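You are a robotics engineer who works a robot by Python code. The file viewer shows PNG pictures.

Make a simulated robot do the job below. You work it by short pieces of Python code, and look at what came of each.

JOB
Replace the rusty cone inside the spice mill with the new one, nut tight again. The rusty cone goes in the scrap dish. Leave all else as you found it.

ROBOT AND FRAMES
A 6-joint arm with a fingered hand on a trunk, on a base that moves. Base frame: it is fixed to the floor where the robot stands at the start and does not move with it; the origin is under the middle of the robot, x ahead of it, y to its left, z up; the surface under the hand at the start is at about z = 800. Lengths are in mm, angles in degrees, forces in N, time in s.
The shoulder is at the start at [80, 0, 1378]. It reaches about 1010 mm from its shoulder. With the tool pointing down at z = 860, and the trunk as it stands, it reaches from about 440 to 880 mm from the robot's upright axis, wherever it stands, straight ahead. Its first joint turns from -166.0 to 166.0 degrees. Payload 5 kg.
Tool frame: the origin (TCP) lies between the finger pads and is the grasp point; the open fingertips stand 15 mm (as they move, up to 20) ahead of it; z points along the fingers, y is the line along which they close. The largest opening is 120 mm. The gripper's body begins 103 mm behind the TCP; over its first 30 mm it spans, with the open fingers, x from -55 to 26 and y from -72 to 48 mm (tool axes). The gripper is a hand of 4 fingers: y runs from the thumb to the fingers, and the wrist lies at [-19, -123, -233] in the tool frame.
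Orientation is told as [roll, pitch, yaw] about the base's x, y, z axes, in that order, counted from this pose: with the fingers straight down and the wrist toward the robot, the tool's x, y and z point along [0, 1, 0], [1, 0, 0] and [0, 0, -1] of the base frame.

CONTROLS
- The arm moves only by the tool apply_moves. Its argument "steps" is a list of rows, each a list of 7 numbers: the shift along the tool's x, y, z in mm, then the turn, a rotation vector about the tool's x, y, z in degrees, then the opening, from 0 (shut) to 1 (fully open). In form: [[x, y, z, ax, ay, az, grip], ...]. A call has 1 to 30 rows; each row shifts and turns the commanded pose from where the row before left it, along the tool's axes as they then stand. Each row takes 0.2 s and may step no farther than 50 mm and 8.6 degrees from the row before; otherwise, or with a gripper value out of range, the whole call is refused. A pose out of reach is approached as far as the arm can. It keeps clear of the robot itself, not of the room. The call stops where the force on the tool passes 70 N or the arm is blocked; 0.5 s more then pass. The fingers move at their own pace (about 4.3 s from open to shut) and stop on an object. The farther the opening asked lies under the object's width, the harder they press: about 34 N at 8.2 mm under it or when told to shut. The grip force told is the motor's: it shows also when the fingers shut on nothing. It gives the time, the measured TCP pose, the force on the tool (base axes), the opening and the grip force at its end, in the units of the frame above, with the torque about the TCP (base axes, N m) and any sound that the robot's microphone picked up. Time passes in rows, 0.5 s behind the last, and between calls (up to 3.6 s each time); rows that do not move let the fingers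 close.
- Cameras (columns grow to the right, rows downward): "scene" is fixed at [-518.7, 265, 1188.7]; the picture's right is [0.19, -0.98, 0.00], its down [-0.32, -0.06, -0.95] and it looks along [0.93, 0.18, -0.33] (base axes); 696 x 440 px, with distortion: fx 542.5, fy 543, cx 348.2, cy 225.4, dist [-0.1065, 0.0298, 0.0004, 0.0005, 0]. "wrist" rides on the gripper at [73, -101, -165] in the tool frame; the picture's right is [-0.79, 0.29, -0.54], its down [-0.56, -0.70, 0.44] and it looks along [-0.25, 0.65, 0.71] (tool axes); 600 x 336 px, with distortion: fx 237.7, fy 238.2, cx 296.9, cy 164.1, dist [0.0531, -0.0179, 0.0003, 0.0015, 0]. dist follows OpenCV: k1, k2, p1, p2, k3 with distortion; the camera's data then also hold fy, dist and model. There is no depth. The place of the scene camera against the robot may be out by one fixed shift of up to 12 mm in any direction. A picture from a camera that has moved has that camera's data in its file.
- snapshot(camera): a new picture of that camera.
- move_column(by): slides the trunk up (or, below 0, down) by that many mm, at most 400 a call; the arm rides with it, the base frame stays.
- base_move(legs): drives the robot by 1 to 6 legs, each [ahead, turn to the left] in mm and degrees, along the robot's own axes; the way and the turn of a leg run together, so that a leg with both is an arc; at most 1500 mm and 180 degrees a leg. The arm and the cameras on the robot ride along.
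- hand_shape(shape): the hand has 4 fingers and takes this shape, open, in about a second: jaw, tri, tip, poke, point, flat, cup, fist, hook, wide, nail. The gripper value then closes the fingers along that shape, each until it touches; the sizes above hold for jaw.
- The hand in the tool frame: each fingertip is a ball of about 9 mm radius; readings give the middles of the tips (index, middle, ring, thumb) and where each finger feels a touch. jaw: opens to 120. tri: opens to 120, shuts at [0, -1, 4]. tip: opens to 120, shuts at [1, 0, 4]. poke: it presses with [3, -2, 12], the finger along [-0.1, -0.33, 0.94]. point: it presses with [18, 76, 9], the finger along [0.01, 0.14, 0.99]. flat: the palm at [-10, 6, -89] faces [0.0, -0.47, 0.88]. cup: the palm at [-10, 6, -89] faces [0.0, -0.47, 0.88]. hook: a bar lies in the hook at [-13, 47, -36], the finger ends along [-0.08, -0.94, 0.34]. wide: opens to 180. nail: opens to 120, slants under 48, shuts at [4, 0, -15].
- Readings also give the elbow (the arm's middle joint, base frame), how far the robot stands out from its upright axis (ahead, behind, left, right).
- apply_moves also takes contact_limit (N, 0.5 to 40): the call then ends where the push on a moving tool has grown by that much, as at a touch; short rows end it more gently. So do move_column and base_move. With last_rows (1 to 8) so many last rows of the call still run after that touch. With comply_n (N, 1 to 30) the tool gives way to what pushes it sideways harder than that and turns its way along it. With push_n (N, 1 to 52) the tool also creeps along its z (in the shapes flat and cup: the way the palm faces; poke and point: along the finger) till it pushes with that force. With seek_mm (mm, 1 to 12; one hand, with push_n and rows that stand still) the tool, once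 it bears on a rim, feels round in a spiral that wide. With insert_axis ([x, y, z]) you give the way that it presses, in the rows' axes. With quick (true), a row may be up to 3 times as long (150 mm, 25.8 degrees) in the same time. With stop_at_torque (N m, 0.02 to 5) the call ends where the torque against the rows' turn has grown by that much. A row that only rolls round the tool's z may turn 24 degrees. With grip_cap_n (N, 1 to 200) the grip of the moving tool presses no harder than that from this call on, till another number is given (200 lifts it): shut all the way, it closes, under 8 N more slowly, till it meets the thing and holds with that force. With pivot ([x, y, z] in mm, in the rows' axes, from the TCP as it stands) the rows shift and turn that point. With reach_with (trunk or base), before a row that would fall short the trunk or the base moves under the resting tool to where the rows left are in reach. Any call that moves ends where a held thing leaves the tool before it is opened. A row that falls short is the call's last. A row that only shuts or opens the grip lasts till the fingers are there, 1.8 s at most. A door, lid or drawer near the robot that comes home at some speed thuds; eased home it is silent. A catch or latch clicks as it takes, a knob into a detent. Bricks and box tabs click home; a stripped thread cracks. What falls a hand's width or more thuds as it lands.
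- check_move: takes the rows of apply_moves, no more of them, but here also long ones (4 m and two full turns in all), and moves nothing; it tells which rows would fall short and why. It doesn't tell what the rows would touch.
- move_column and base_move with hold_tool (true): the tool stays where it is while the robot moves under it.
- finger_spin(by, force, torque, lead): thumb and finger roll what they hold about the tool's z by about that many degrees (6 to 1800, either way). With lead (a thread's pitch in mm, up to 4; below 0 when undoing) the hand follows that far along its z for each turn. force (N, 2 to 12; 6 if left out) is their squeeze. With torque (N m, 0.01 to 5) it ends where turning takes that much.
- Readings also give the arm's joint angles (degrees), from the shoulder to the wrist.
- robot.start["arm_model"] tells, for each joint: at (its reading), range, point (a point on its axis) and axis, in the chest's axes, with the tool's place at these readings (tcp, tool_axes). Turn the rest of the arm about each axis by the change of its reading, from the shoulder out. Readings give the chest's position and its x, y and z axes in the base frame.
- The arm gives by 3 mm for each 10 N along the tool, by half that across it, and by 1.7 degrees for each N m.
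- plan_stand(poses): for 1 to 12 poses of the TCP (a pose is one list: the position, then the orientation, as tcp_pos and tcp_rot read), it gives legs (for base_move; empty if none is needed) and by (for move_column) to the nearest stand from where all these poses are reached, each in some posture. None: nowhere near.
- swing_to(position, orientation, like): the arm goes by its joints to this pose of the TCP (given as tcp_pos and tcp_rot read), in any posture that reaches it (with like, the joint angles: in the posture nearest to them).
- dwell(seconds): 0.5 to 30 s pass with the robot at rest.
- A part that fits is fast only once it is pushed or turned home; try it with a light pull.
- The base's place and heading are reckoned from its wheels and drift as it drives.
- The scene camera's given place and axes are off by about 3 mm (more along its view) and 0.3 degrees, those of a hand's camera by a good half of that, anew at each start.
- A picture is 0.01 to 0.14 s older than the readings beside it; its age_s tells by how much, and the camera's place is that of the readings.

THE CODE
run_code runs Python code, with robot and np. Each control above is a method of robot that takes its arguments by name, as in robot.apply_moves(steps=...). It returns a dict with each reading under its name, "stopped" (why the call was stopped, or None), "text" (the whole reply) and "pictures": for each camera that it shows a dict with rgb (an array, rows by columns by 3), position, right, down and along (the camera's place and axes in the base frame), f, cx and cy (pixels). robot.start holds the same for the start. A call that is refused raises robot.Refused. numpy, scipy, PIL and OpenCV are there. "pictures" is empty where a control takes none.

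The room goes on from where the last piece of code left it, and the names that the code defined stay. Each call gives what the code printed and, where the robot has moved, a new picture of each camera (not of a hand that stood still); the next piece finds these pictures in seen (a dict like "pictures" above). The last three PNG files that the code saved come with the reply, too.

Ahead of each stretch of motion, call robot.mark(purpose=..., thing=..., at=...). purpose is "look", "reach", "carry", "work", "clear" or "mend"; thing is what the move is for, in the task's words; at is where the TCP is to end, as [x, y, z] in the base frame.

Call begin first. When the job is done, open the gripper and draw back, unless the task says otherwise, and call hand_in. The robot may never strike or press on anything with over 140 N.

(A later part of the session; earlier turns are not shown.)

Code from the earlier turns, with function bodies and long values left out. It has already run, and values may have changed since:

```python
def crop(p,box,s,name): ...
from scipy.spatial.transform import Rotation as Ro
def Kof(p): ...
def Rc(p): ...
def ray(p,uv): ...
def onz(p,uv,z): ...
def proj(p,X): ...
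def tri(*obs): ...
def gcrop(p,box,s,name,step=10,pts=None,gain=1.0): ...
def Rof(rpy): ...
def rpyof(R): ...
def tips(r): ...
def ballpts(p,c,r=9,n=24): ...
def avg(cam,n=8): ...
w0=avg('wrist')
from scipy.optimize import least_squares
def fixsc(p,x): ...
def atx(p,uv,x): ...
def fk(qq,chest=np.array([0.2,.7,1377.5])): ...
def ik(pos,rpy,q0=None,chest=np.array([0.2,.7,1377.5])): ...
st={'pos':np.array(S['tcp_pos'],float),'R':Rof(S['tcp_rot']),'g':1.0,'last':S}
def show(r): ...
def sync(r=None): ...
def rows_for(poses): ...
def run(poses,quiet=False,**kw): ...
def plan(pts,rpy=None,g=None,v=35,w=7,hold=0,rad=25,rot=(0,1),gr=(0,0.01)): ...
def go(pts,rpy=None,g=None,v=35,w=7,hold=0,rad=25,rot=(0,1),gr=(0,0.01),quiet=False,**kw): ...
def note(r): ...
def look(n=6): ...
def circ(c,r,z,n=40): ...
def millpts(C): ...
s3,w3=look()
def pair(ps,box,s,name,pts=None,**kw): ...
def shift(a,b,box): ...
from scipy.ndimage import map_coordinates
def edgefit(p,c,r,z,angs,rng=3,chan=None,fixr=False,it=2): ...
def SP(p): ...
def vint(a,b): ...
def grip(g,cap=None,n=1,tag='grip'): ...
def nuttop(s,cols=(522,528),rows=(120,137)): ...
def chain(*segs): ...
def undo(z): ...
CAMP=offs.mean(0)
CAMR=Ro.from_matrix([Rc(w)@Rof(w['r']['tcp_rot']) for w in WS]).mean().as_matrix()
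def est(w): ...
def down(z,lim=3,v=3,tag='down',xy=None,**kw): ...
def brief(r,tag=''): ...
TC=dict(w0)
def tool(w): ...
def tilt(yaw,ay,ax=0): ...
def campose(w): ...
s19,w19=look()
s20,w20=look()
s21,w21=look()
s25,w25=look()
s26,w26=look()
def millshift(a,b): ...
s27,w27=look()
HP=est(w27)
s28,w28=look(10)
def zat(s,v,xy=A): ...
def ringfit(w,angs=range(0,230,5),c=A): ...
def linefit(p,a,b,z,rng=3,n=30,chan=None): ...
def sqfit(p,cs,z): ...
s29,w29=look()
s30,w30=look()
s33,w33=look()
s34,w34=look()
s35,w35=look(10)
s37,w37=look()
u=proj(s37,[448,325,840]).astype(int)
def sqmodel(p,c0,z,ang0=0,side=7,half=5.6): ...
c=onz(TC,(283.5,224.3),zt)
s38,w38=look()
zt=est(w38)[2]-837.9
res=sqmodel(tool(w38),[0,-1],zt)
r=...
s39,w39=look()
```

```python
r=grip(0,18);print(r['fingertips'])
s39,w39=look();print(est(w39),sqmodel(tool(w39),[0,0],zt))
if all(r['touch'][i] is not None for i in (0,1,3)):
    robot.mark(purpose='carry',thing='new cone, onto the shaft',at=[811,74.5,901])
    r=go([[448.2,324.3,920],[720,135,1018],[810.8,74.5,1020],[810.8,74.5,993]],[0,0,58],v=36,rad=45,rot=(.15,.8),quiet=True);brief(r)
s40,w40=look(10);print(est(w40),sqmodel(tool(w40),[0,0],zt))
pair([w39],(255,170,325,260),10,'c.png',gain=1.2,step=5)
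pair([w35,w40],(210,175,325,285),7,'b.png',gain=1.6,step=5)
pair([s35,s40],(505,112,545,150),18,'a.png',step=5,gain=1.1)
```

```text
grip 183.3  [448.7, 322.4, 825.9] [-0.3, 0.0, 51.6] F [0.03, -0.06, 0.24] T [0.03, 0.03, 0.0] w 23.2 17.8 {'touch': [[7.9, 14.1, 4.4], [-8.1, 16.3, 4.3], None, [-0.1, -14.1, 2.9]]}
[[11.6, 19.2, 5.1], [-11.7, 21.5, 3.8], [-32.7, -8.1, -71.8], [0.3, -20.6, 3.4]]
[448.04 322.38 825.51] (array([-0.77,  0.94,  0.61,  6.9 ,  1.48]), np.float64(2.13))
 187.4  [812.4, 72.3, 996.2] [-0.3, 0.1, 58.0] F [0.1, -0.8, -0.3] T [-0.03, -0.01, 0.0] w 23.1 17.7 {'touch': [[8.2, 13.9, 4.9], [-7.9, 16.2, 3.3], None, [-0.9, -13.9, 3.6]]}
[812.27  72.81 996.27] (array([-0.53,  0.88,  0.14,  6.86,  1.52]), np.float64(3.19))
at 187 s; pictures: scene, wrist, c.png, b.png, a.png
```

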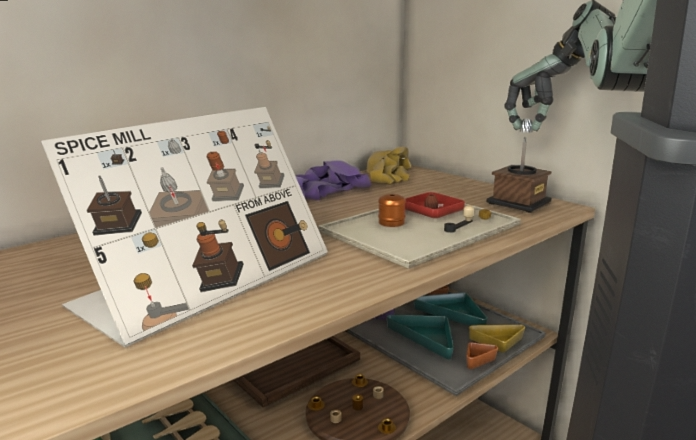

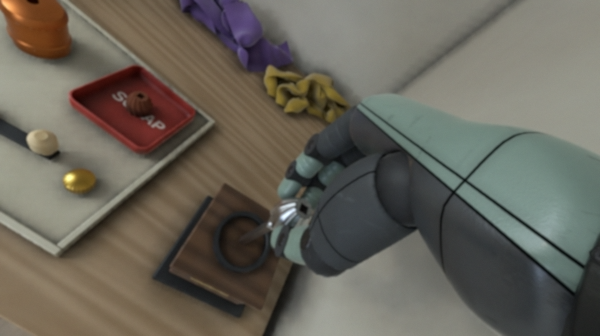

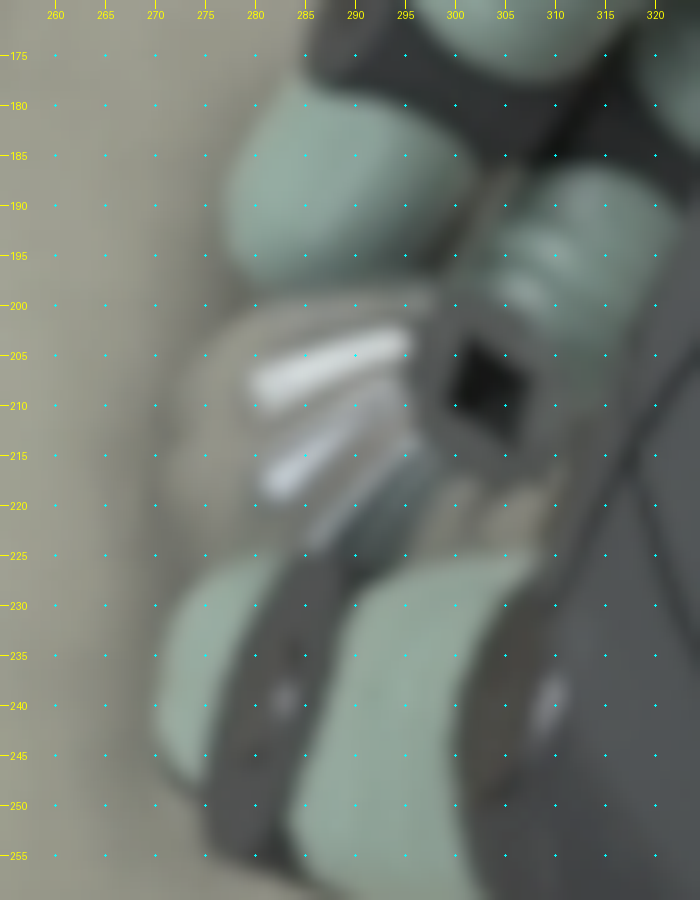

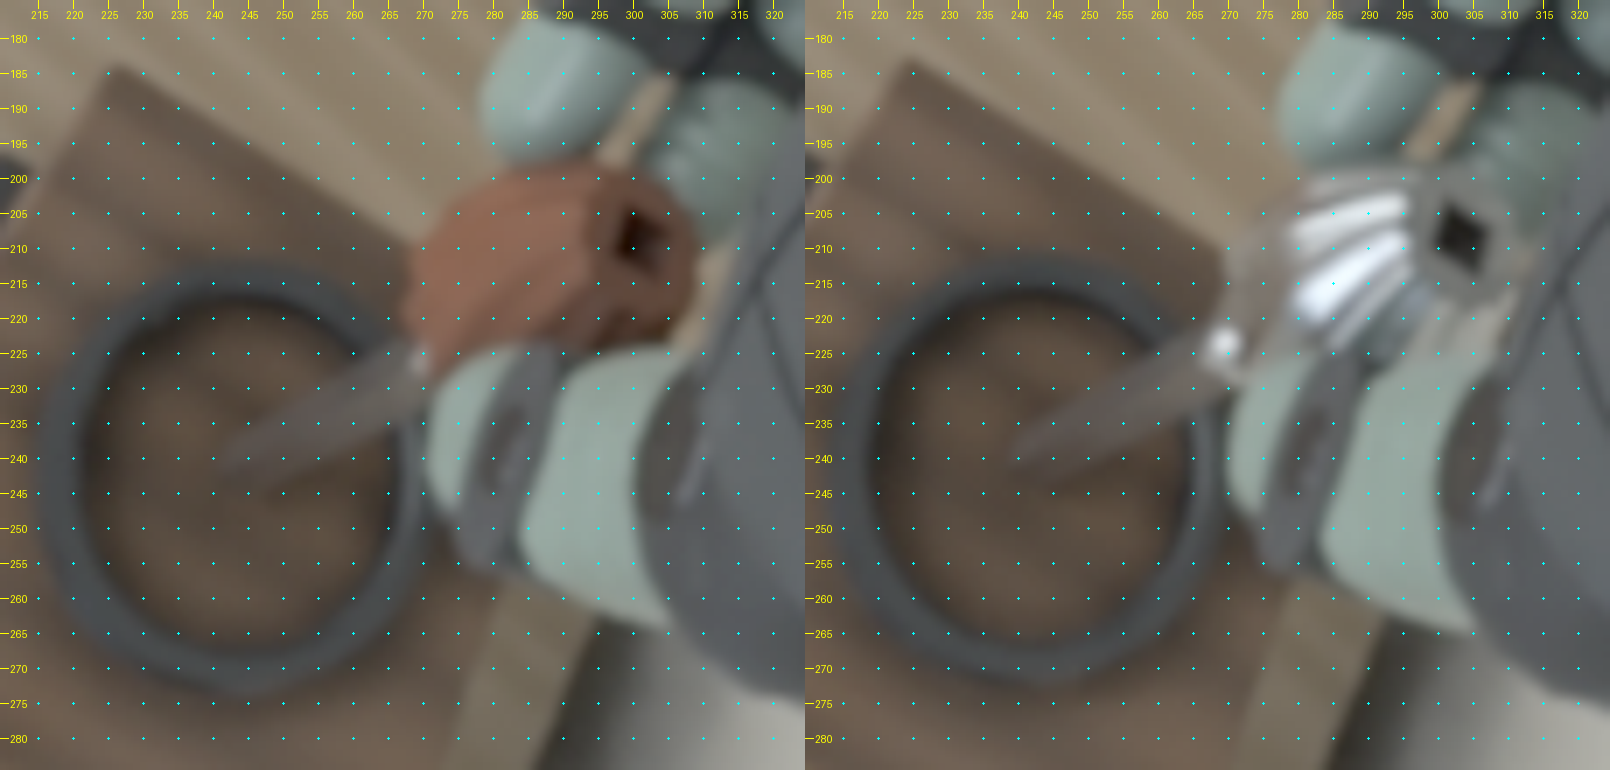

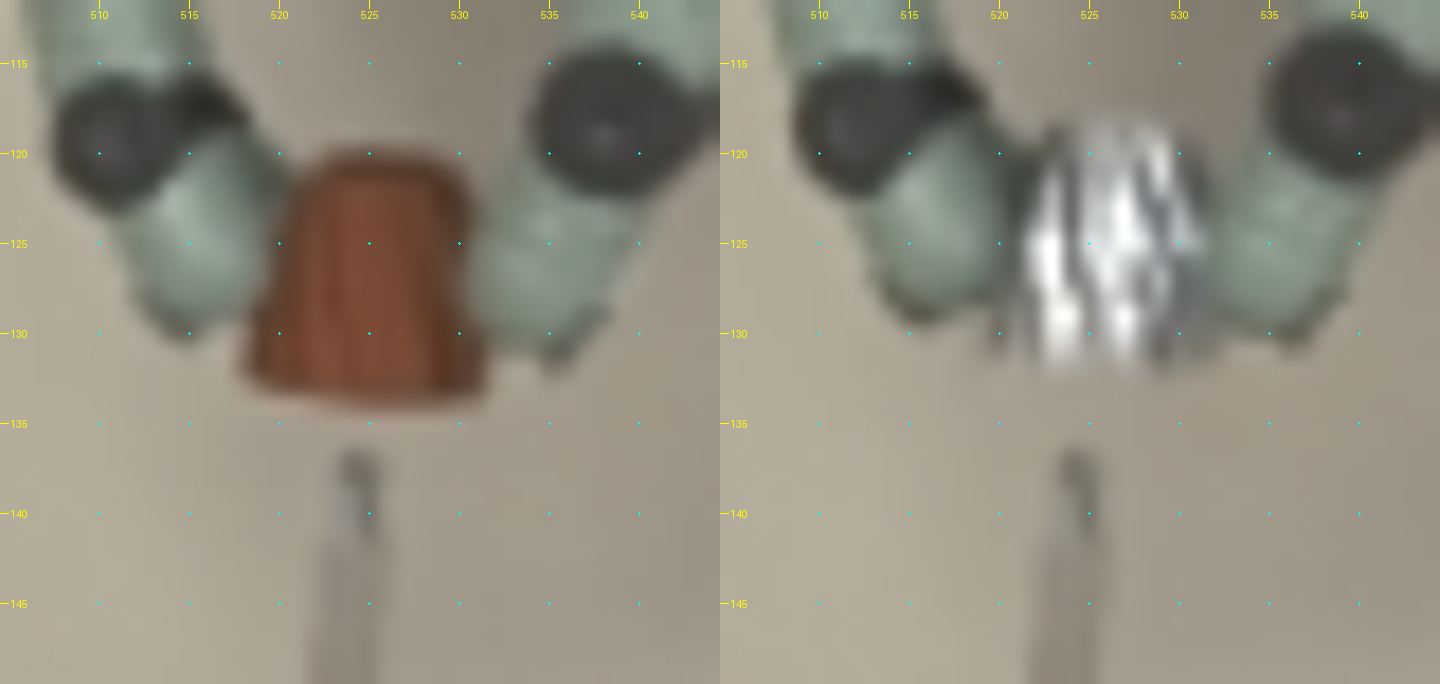

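```python
def Rest(w): return Ro.from_matrix([campose(w)[1],Rof(w['r']['tcp_rot'])]).mean().as_matrix()
def rel(w):
    R=Rest(w);q=dict(w);SP(w);q['sp']=w['sp'];q['position']=R@CAMP;q['right'],q['down'],q['along']=CAMR@R.T;return q
def ringrel(w,z=None,angs=range(20,250,5)):
    z=est(w)[2] if z is None else z
    return edgefit(rel(w),[0,0],28.2,888.3-z,angs,chan=[.3,.3,1],rng=3.5,it=3,fixr=True)
for n,w in dict(w28=w28,w29=w29,w30=w30,w33=w33,w34=w34,w35=w35,w40=w40).items():
    a=ringrel(w,angs=range(80,215,5));print(n,est(w),a,a[0]+est(w)[:2])
for w in (w35,w40): print(ringrel(w,angs=range(0,360,6)))
print([shift(s35,s40,b) for b in [(503,100,519,127),(534,100,550,127)]])
print(proj(s40,[811,75,994]),proj(s40,[812,75,994]),proj(s40,[811,76,994]),proj(s40,[811,75,995]))
```

```text
w28 [811.72  76.18 974.6 ] (array([-2.23, -0.44]), 28.2, 0.39, 27) [809.49  75.75]
w29 [811.53  75.87 903.57] (array([-2.16,  0.06]), 28.2, 0.58, 26) [809.37  75.92]
w30 [811.37  75.76 903.57] (array([-1.88,  0.56]), 28.2, 0.33, 23) [809.48  76.32]
w33 [810.83  74.37 900.43] (array([-0.99,  2.22]), 28.2, 0.4, 23) [809.84  76.59]
w34 [811.32  73.09 909.17] (array([-0.43,  2.73]), 28.2, 0.41, 24) [810.89  75.83]
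w35 [810.29  75.35 993.75] (array([-0.74,  0.8 ]), 28.2, 0.47, 27) [809.55  76.15]
w40 [812.27  72.81 996.27] (array([-2.24,  2.1 ]), 28.2, 0.3, 27) [810.04  74.91]
(array([-0.53,  0.06]), 28.2, 0.65, 59)
(array([-1.86,  1.28]), 28.2, 0.77, 60)
[(array([ 1.02, -0.86], dtype=float32), 0.988), (array([ 0.81, -1.04], dtype=float32), 0.991)]
[526.26 125.11] [526.21 125.05] [525.83 125.1 ] [526.29 124.69]
at 187 s; pictures: none, as the robot has not moved
```

```python
r=go(st['pos']+[-1.2,1.0,-5],v=2,hold=1,quiet=True);brief(r)
s41,w41=look(10);print(st['pos'],est(w41),ringrel(w41,angs=range(80,215,5)),ringrel(w41,angs=range(0,360,6)))
print([shift(s35,s41,b) for b in [(503,100,519,127),(534,100,550,127)]])
pair([s35,s41],(505,112,545,150),18,'a.png',step=5,gain=1.1)
```

```text
188.6  [810.9, 71.4, 991.8] [-0.5, 0.1, 58.0] F [-0.8, 0.3, -0.1] T [0.02, -0.04, 0.02] w 23.1 18.2 {'touch': [[8.4, 13.9, 4.7], [-7.9, 16.1, 3.9], None, [-1.4, -14.0, 3.0]]}
[809.6  75.5 988. ] [810.62  72.3  990.73] (array([-0.48,  2.63]), 28.2, 0.4, 27) (array([-0.15,  1.94]), 28.2, 0.75, 56)
[(array([0.92, 1.62], dtype=float32), 0.986), (array([0.68, 1.43], dtype=float32), 0.942)]
at 189 s; pictures: scene, wrist, a.png
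```

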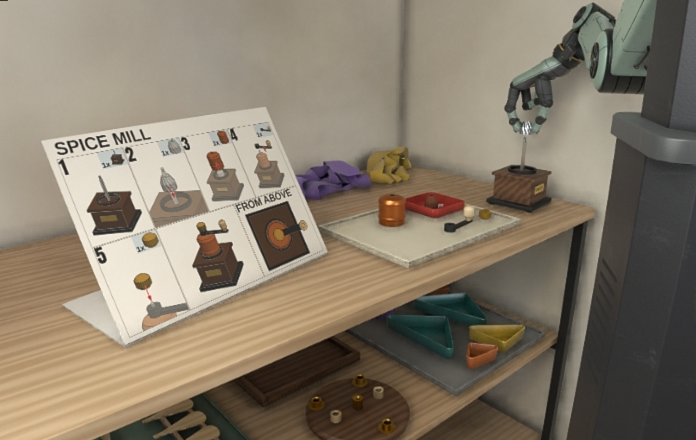

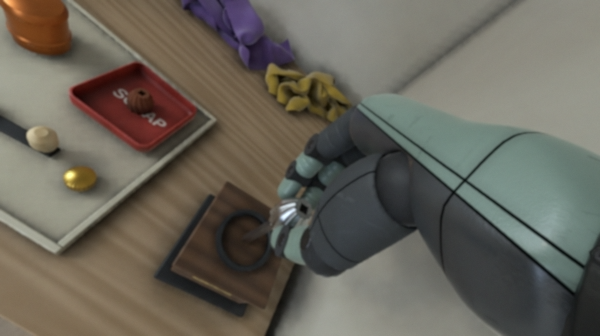

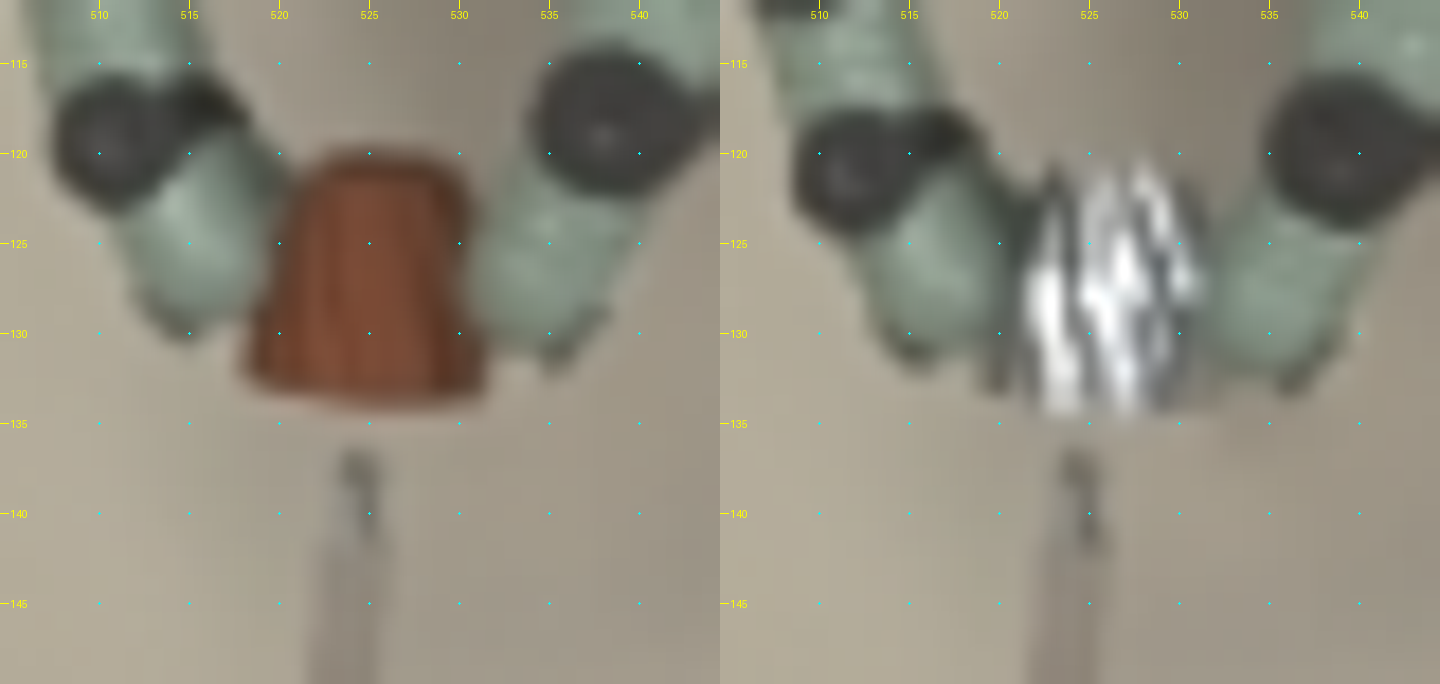

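```python
st['pos'][2]=990.5
p0=st['pos'].copy()
ps=[(p0+[0,1.1,-1.5],st['R'],0)]+[(p0+[0,1.1,-1.5-2*i],st['R'],0) for i in range(1,15)]
Rk=st['R'].copy()
r=run(ps,quiet=True,contact_limit=4);brief(r)
if r['stopped']: st['pos']=np.r_[ps[-1][0][:2],r['tcp_pos'][2]];st['R']=Rk
s42,w42=look(10);print(st['pos'],est(w42),ringrel(w42,angs=range(80,215,5)))
pair([s41,s42],(505,112,545,155),18,'a.png',step=5,gain=1.1)
pair([w41,w42],(210,175,325,285),7,'b.png',gain=1.6,step=5)
```

```text
192.0  [809.4, 73.6, 960.9] [-0.5, -0.1, 57.8] F [1.9, 0.7, -0.1] T [0.06, -0.05, -0.02] w 23.1 17.8 {'touch': [[7.3, 15.0, 4.5], [-8.3, 15.8, 4.1], None, [0.4, -14.3, 2.4]]}
[809.6  76.6 961. ] [810.12  74.16 961.37] (array([-0.42,  1.19]), 28.2, 0.27, 27)
at 192 s; pictures: scene, wrist, a.png, b.png
```

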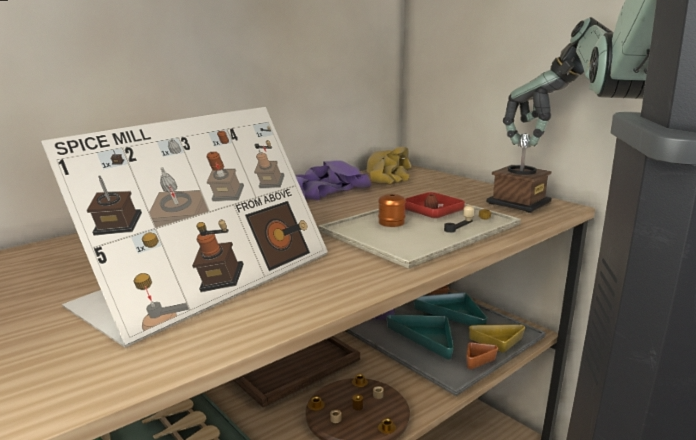

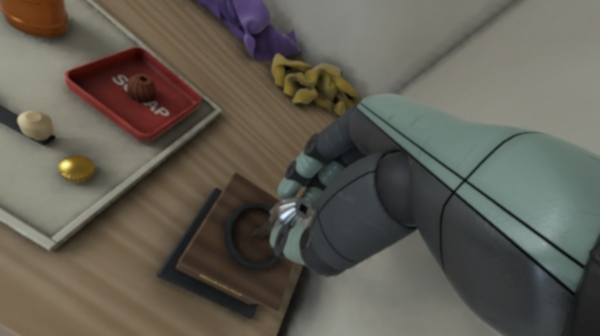

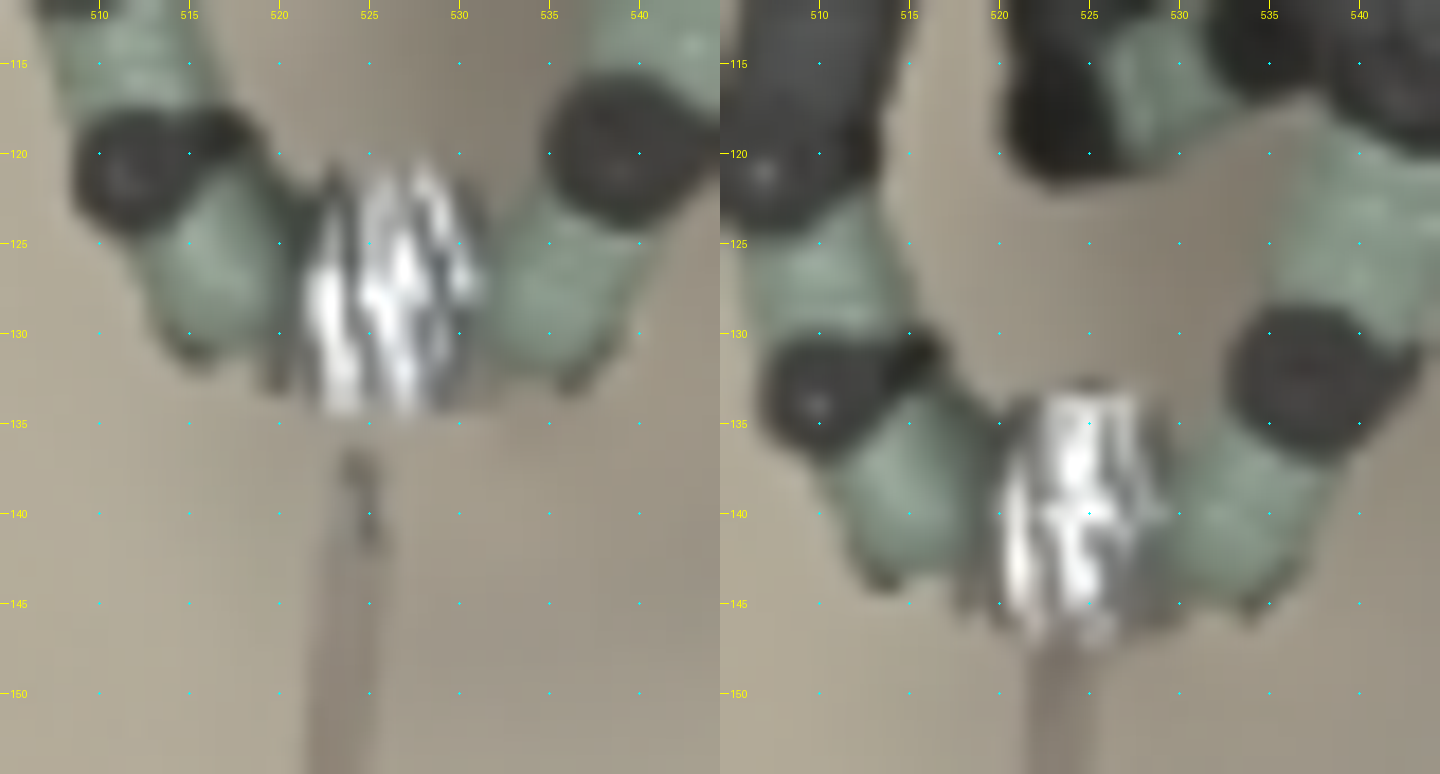

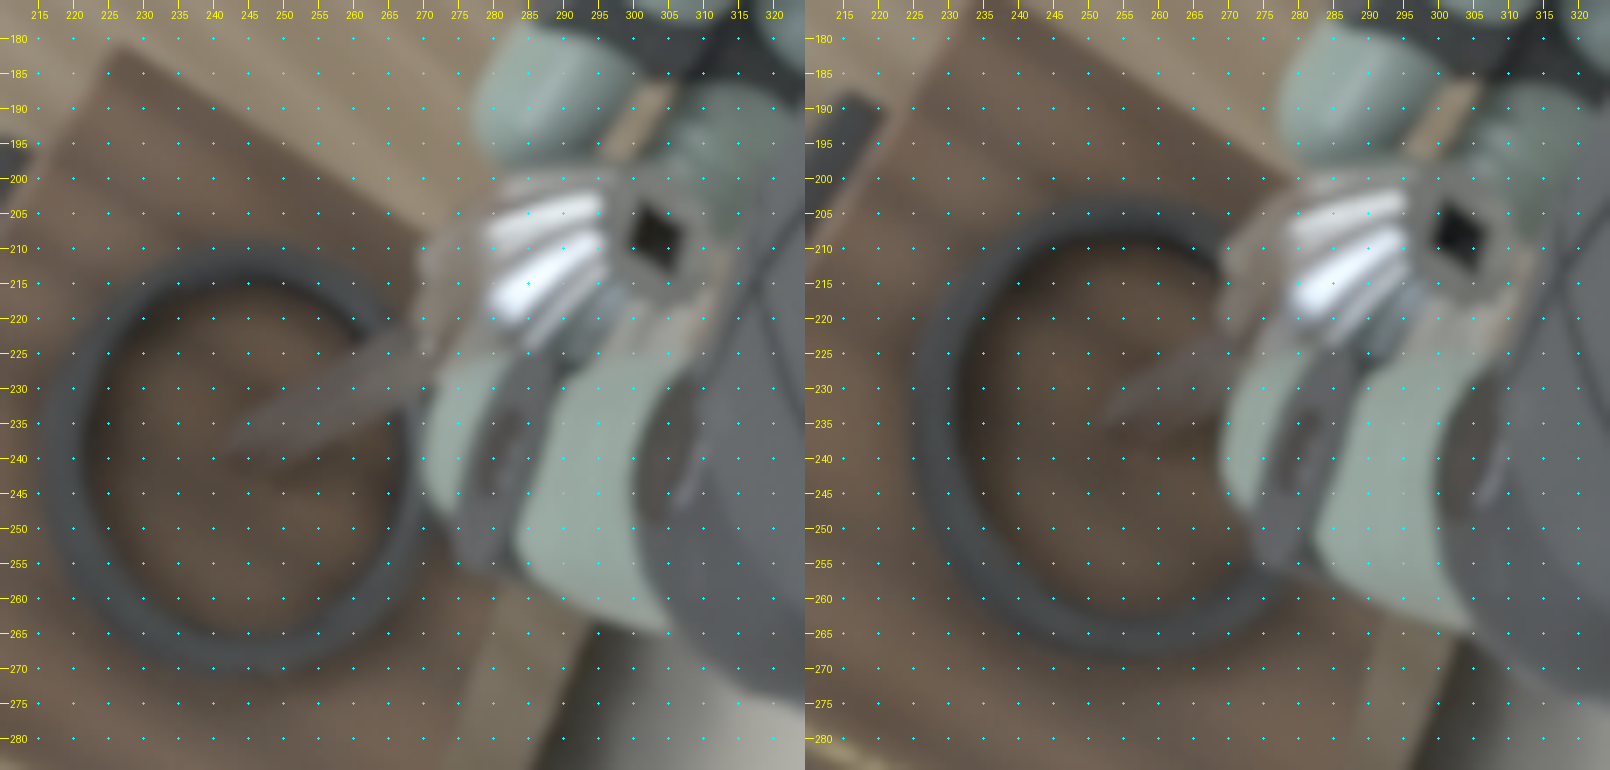

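```python
r=down(908,lim=6,v=5,xy=st['pos'][:2]+[.8,0])
if not r['stopped']: r=down(894,lim=5,v=2)
s43,w43=look();print(st['pos'],est(w43),ringrel(w43,angs=range(80,215,5)));millshift(s3,s43)
pair([s33,s43],(500,145,545,180),16,'a.png',step=5,gain=1.2)
pair([w33,w43],(235,160,335,280),7,'b.png',gain=1.6,step=5)
```

```text
down 194.7  [811.2, 74.6, 908.3] [-0.3, 0.0, 57.9] F [-2.7, -0.5, -0.7] T [0.02, 0.04, -0.05] w 22.2 18.0 {'touch': [[8.9, 12.7, 5.2], [-7.7, 14.9, 4.7], None, [0.3, -14.4, 3.2]]}
down 196.6 stopped in row 7: the force on the tool changed by as much as was aske [811.1, 74.7, 899.8] [-0.3, -0.1, 57.9] F [0.2, 0.4, 1.0] T [0.0, 0.01, -0.01] w 22.2 18.0 {'touch': [[7.9, 13.9, 4.4], [-8.2, 14.5, 4.5], None, [0.0, -15.4, 4.2]]}
[810.4  76.6 899.8] [810.64  75.06 899.37] (array([-1.28,  1.22]), 28.2, 0.96, 24)
mill shift [(array([-0.01, -0.01], dtype=float32), 0.999), (array([ 0.06, -0.02], dtype=float32), 0.998), (array([-0.01, -0.04], dtype=float32), 0.997)]
at 197 s; pictures: scene, wrist, a.png, b.png
```

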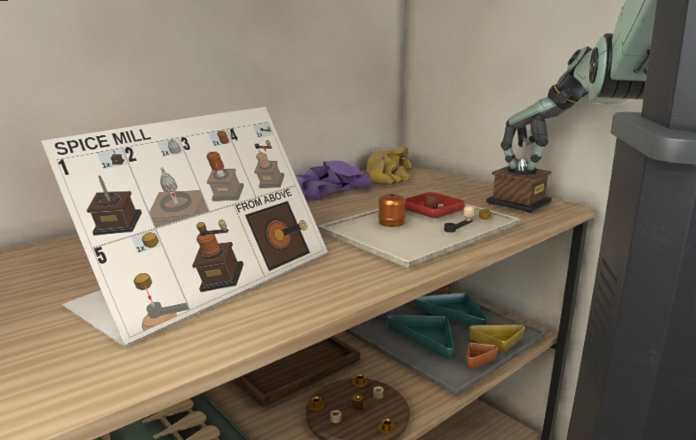

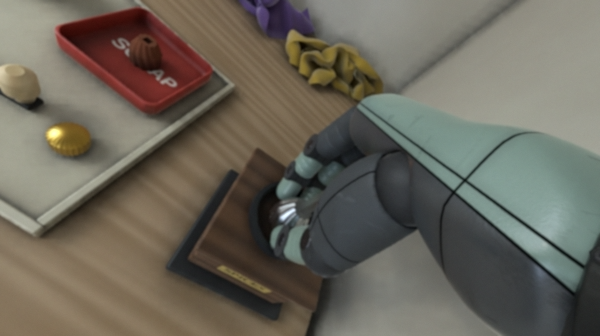

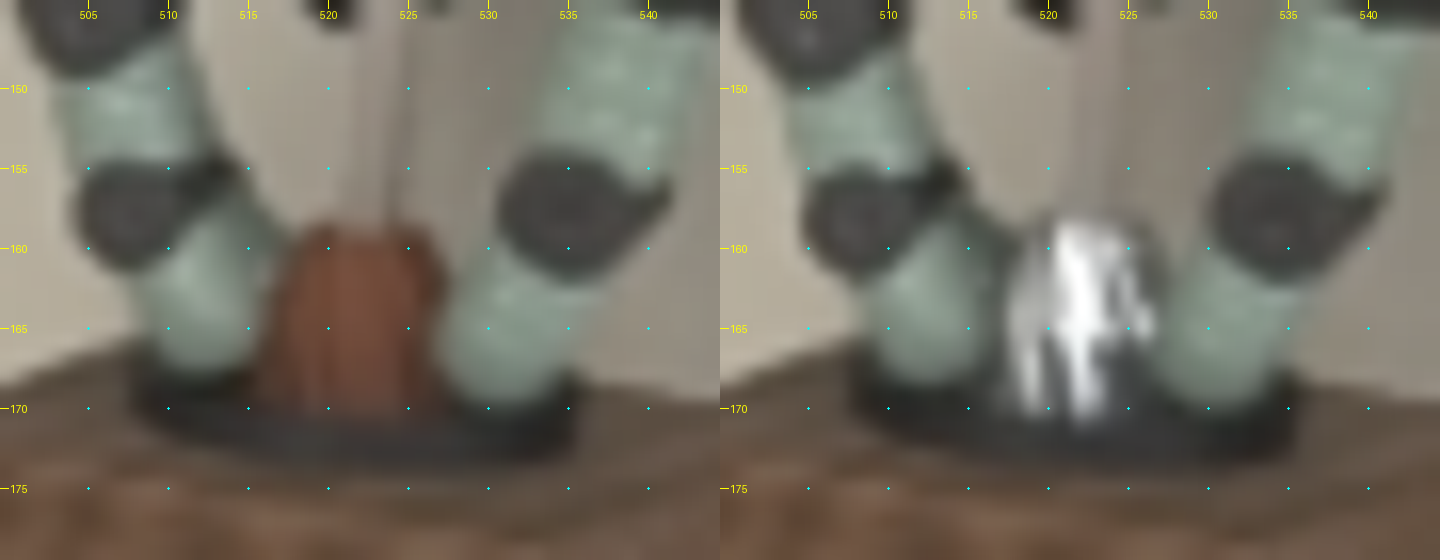

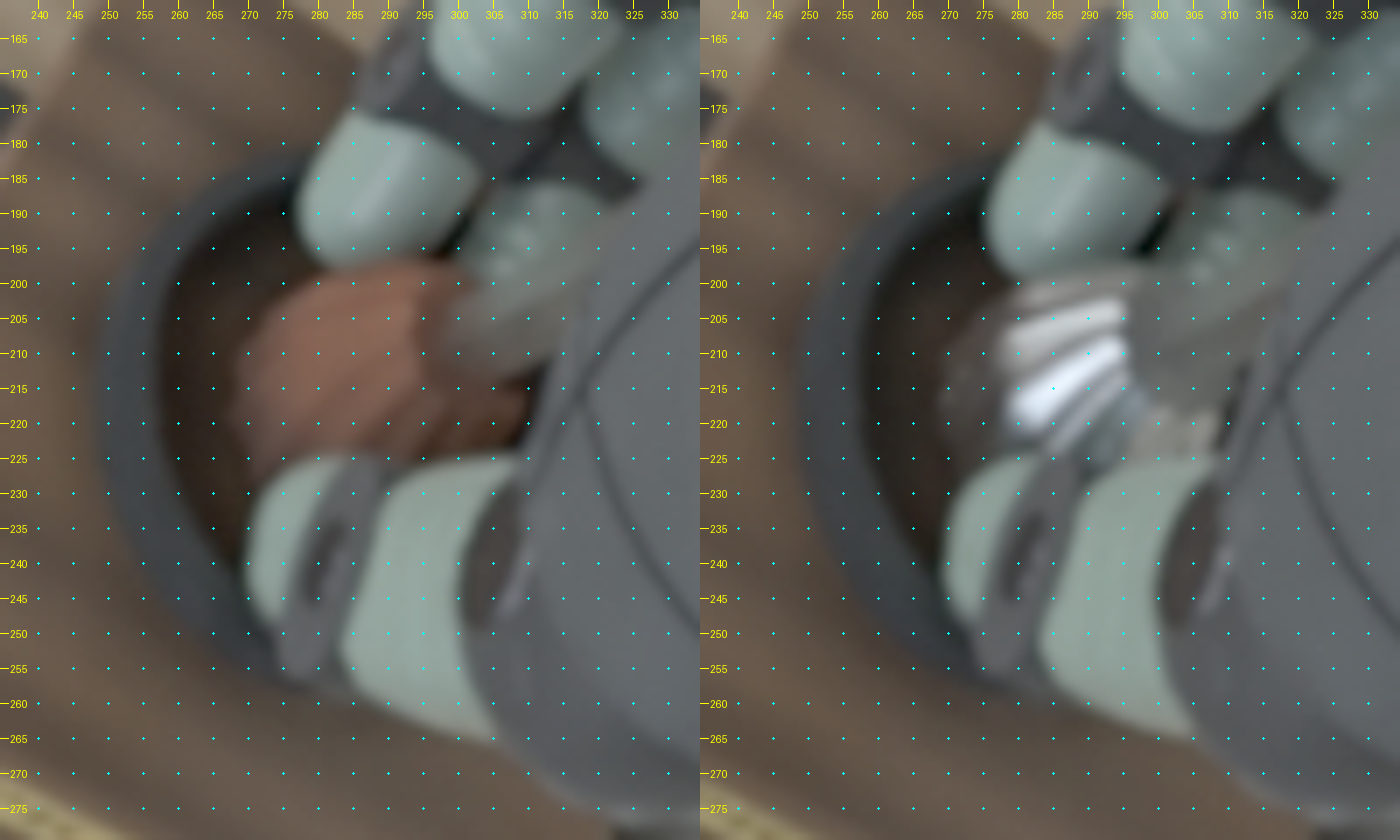

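```python
robot.mark(purpose='clear',thing='new cone',at=[811,75,1000])
st['pos']=np.array([810.8,74.7,899.6])
r=grip(.22)
p0=st['pos'].copy();R=st['R']
r=run([(p0+[0,0,3],R,.22),(p0+[0,0,8],R,.25),(p0+[0,0,18],R,.4),(p0+[0,0,36],R,.6),(p0+[0,0,58],R,.6),(p0+[0,0,75],R,.6)],quiet=True);brief(r)
s44,w44=look();print(est(w44));millshift(s3,s44)
pair([s28,s44],(500,130,545,180),16,'a.png',step=5,gain=1.2)
pair([w28,w44],(220,180,320,280),8,'b.png',gain=1.6,step=5)
```

```text
grip 197.4  [811.5, 72.1, 900.2] [-0.3, -0.2, 57.9] F [1.28, 0.97, 0.3] T [0.12, -0.06, -0.01] w 26.6 0.1 {'touch': [[11.3, 18.6, 8.9], [-8.7, 18.1, 6.9], None, [1.7, -21.0, 9.5]]}
 199.2  [811.2, 72.4, 978.3] [-0.4, -0.1, 57.9] F [-0.8, 0.3, -0.3] T [0.02, 0.03, 0.01] w 70.9 0.1 {}
[811.15  72.74 977.81]
mill shift [(array([0.  , 0.01], dtype=float32), 0.999), (array([ 0.01, -0.03], dtype=float32), 0.997), (array([-0.07,  0.01], dtype=float32), 0.996)]
at 199 s; pictures: scene, wrist, a.png, b.png
```

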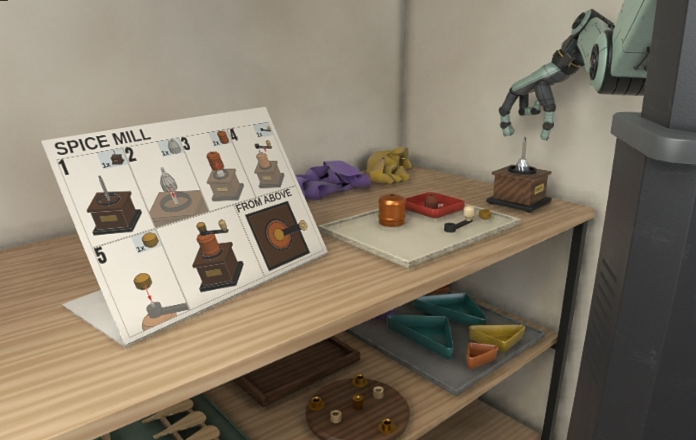

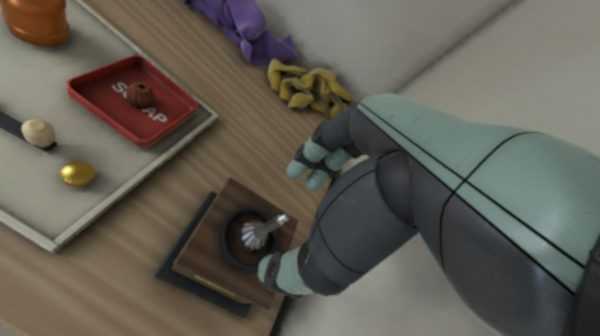

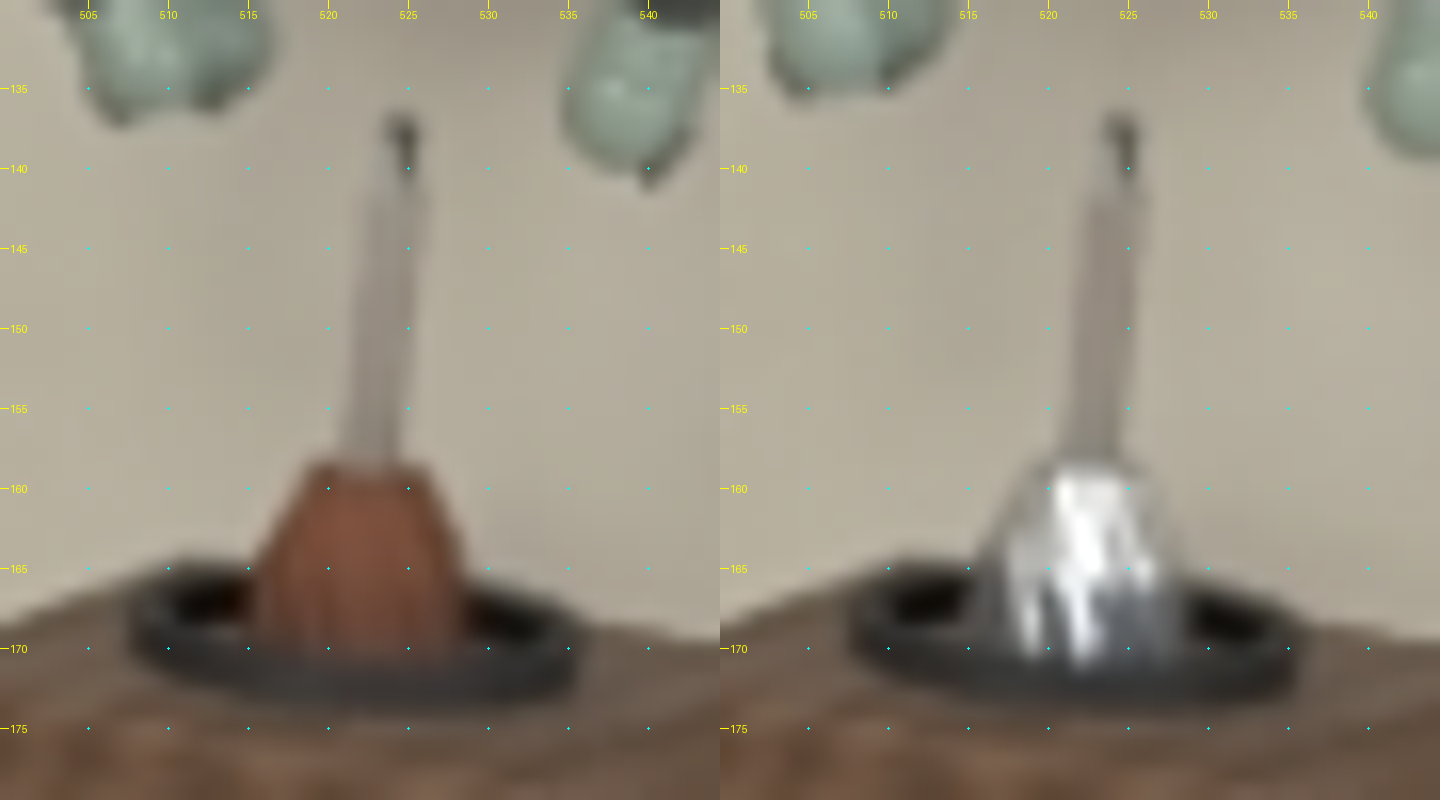

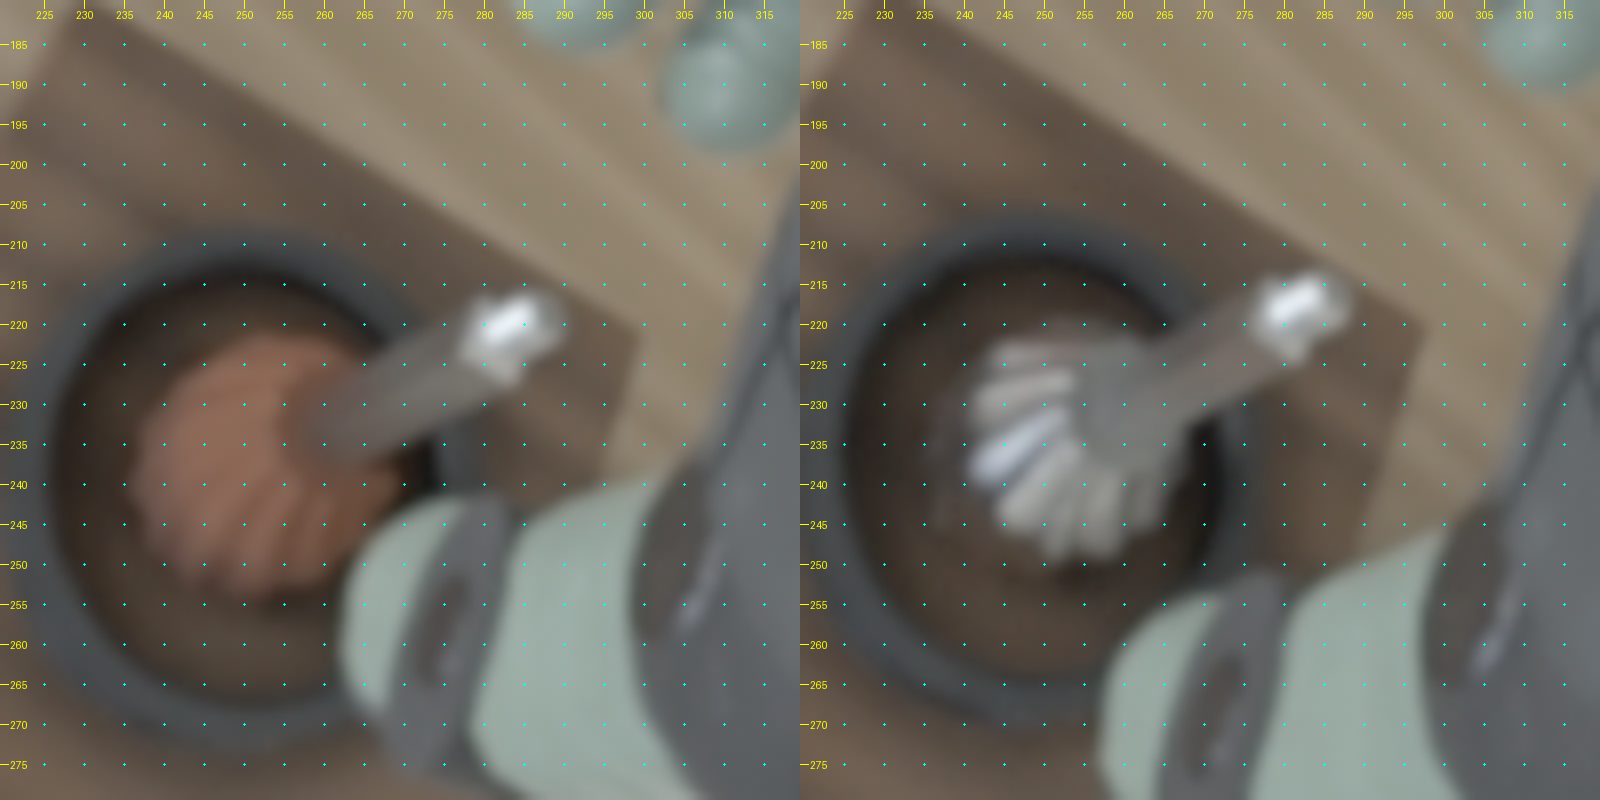

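```python
st['pos']=np.array([811.1,72.9,977.0]);st['R']=Rof([-.3,-.1,58])
robot.mark(purpose='reach',thing='copper housing',at=[584.8,369.3,848.5])
r=go([[811,73,1020],[700,220,1005],[584.8,369.3,950],[584.8,369.3,893]],[0.1,0.1,57],v=40,rad=35,quiet=True);brief(r)
s45,w45=look(3);print(est(w45))
if np.linalg.norm(est(w45)[:2]-HP[:2])<4:
    r=go(HP,v=12,quiet=True);brief(r)
s46,w46=look();print(est(w46),HP)
print(shift(w27,w46,(240,182,312,240)),shift(s27,s46,(360,165,385,212)))
pair([w27,w46],(220,140,360,290),5,'b.png',gain=1.5,step=10)
```

```text
202.6  [582.8, 370.8, 890.9] [0.0, 0.1, 57.2] F [-0.1, 0.0, 0.6] T [-0.03, 0.03, 0.01] w 71.2 0.0 {}
[583.44 370.83 890.37]
 204.2  [582.7, 368.9, 848.7] [0.0, 0.1, 57.2] F [0.0, 0.0, -0.2] T [0.0, 0.02, 0.02] w 71.2 0.1 {}
[582.58 368.75 847.84] [584.78 369.29 848.41]
(array([ 3.12, -0.86], dtype=float32), 0.995) (array([-0.16,  0.57], dtype=float32), 0.978)
at 204 s; pictures: scene, wrist, b.png
```

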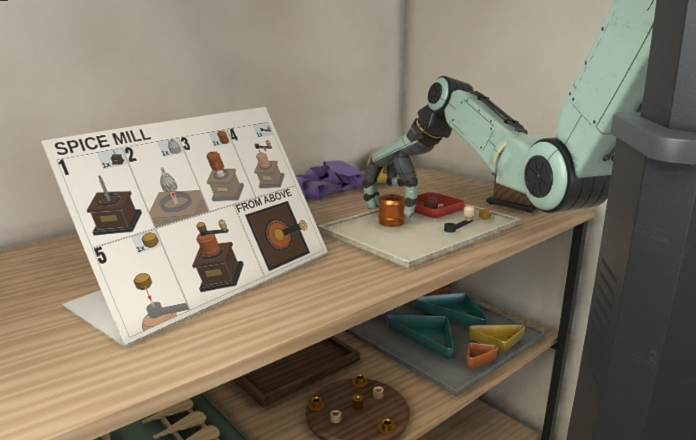

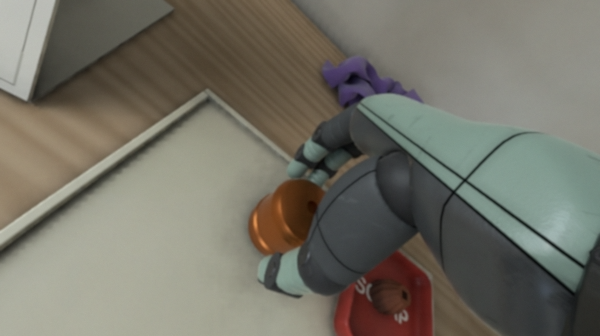

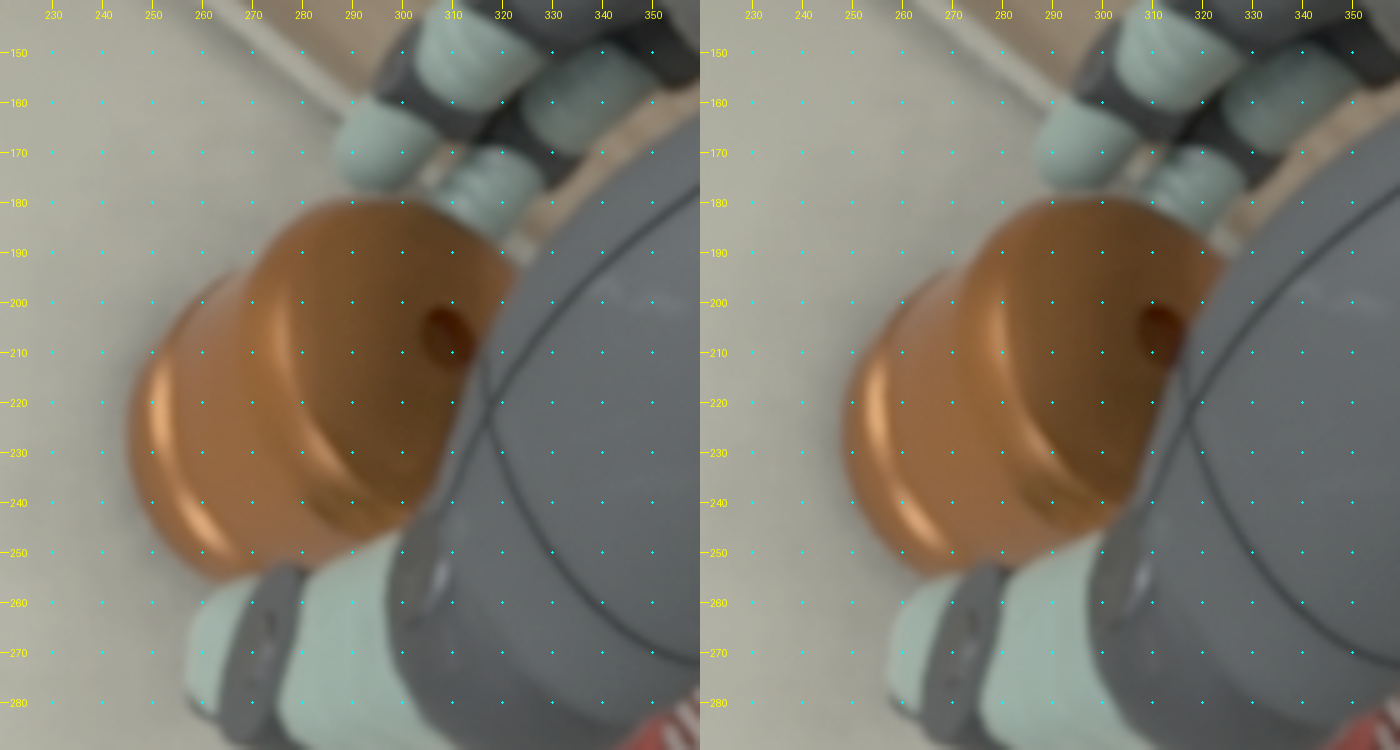

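```python
r=run([(st['pos']+[2,0.2,0.3],st['R'],.52),(st['pos']+[2,0.2,0.3],st['R'],0)],quiet=True,grip_cap_n=12);brief(r,'grip')
s47,w47=look();print(est(w47),shift(w26,w47,(240,182,312,240)))
if all(r['touch'][i] is not None for i in (0,1,3)):
    st['pos']=st['pos']-[1.5,0.3,0]
    robot.mark(purpose='carry',thing='copper housing, back over the cone',at=[811.5,75.2,922])
    r=go([[585,369.3,950],[700,220,1035],[811.5,75.2,1050],[811.5,75.2,1014]],v=36,rad=35,quiet=True);brief(r)
s48,w48=look();print(est(w48),shift(w25,w48,(270,182,312,240)))
for w in (w25,w48): print(ringrel(w,angs=range(150,250,5)))
pair([w25,w48],(200,150,340,290),5,'b.png',gain=1.5,step=10)
pair([s25,s48],(495,95,555,180),11,'a.png',step=5,gain=1.2)
```

```text
grip 206.1  [584.5, 370.0, 848.4] [0.0, 0.1, 57.2] F [-0.2, 0.8, 0.3] T [0.01, -0.01, -0.02] w 46.4 12.4 {'touch': [[9.0, 22.8, 4.9], [-9.8, 23.9, 4.2], None, [-0.7, -29.6, 3.5]]}
[584.68 370.65 848.03] (array([-0.01,  2.21], dtype=float32), 0.997)
 209.7  [811.6, 75.3, 1012.7] [0.2, 0.0, 57.1] F [-1.2, 0.4, -2.6] T [-0.01, 0.01, 0.02] w 46.4 11.9 {'touch': [[9.0, 22.6, 5.4], [-10.1, 24.7, 4.0], None, [-0.9, -30.0, 3.4]]}
[ 812.33   76.22 1012.19] (array([-0.22,  2.64], dtype=float32), 0.98)
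(array([-2.16, -2.26]), 28.2, 0.29, 20)
(array([-2.75, -1.17]), 28.2, 0.23, 20)
at 210 s; pictures: scene, wrist, b.png, a.png
```

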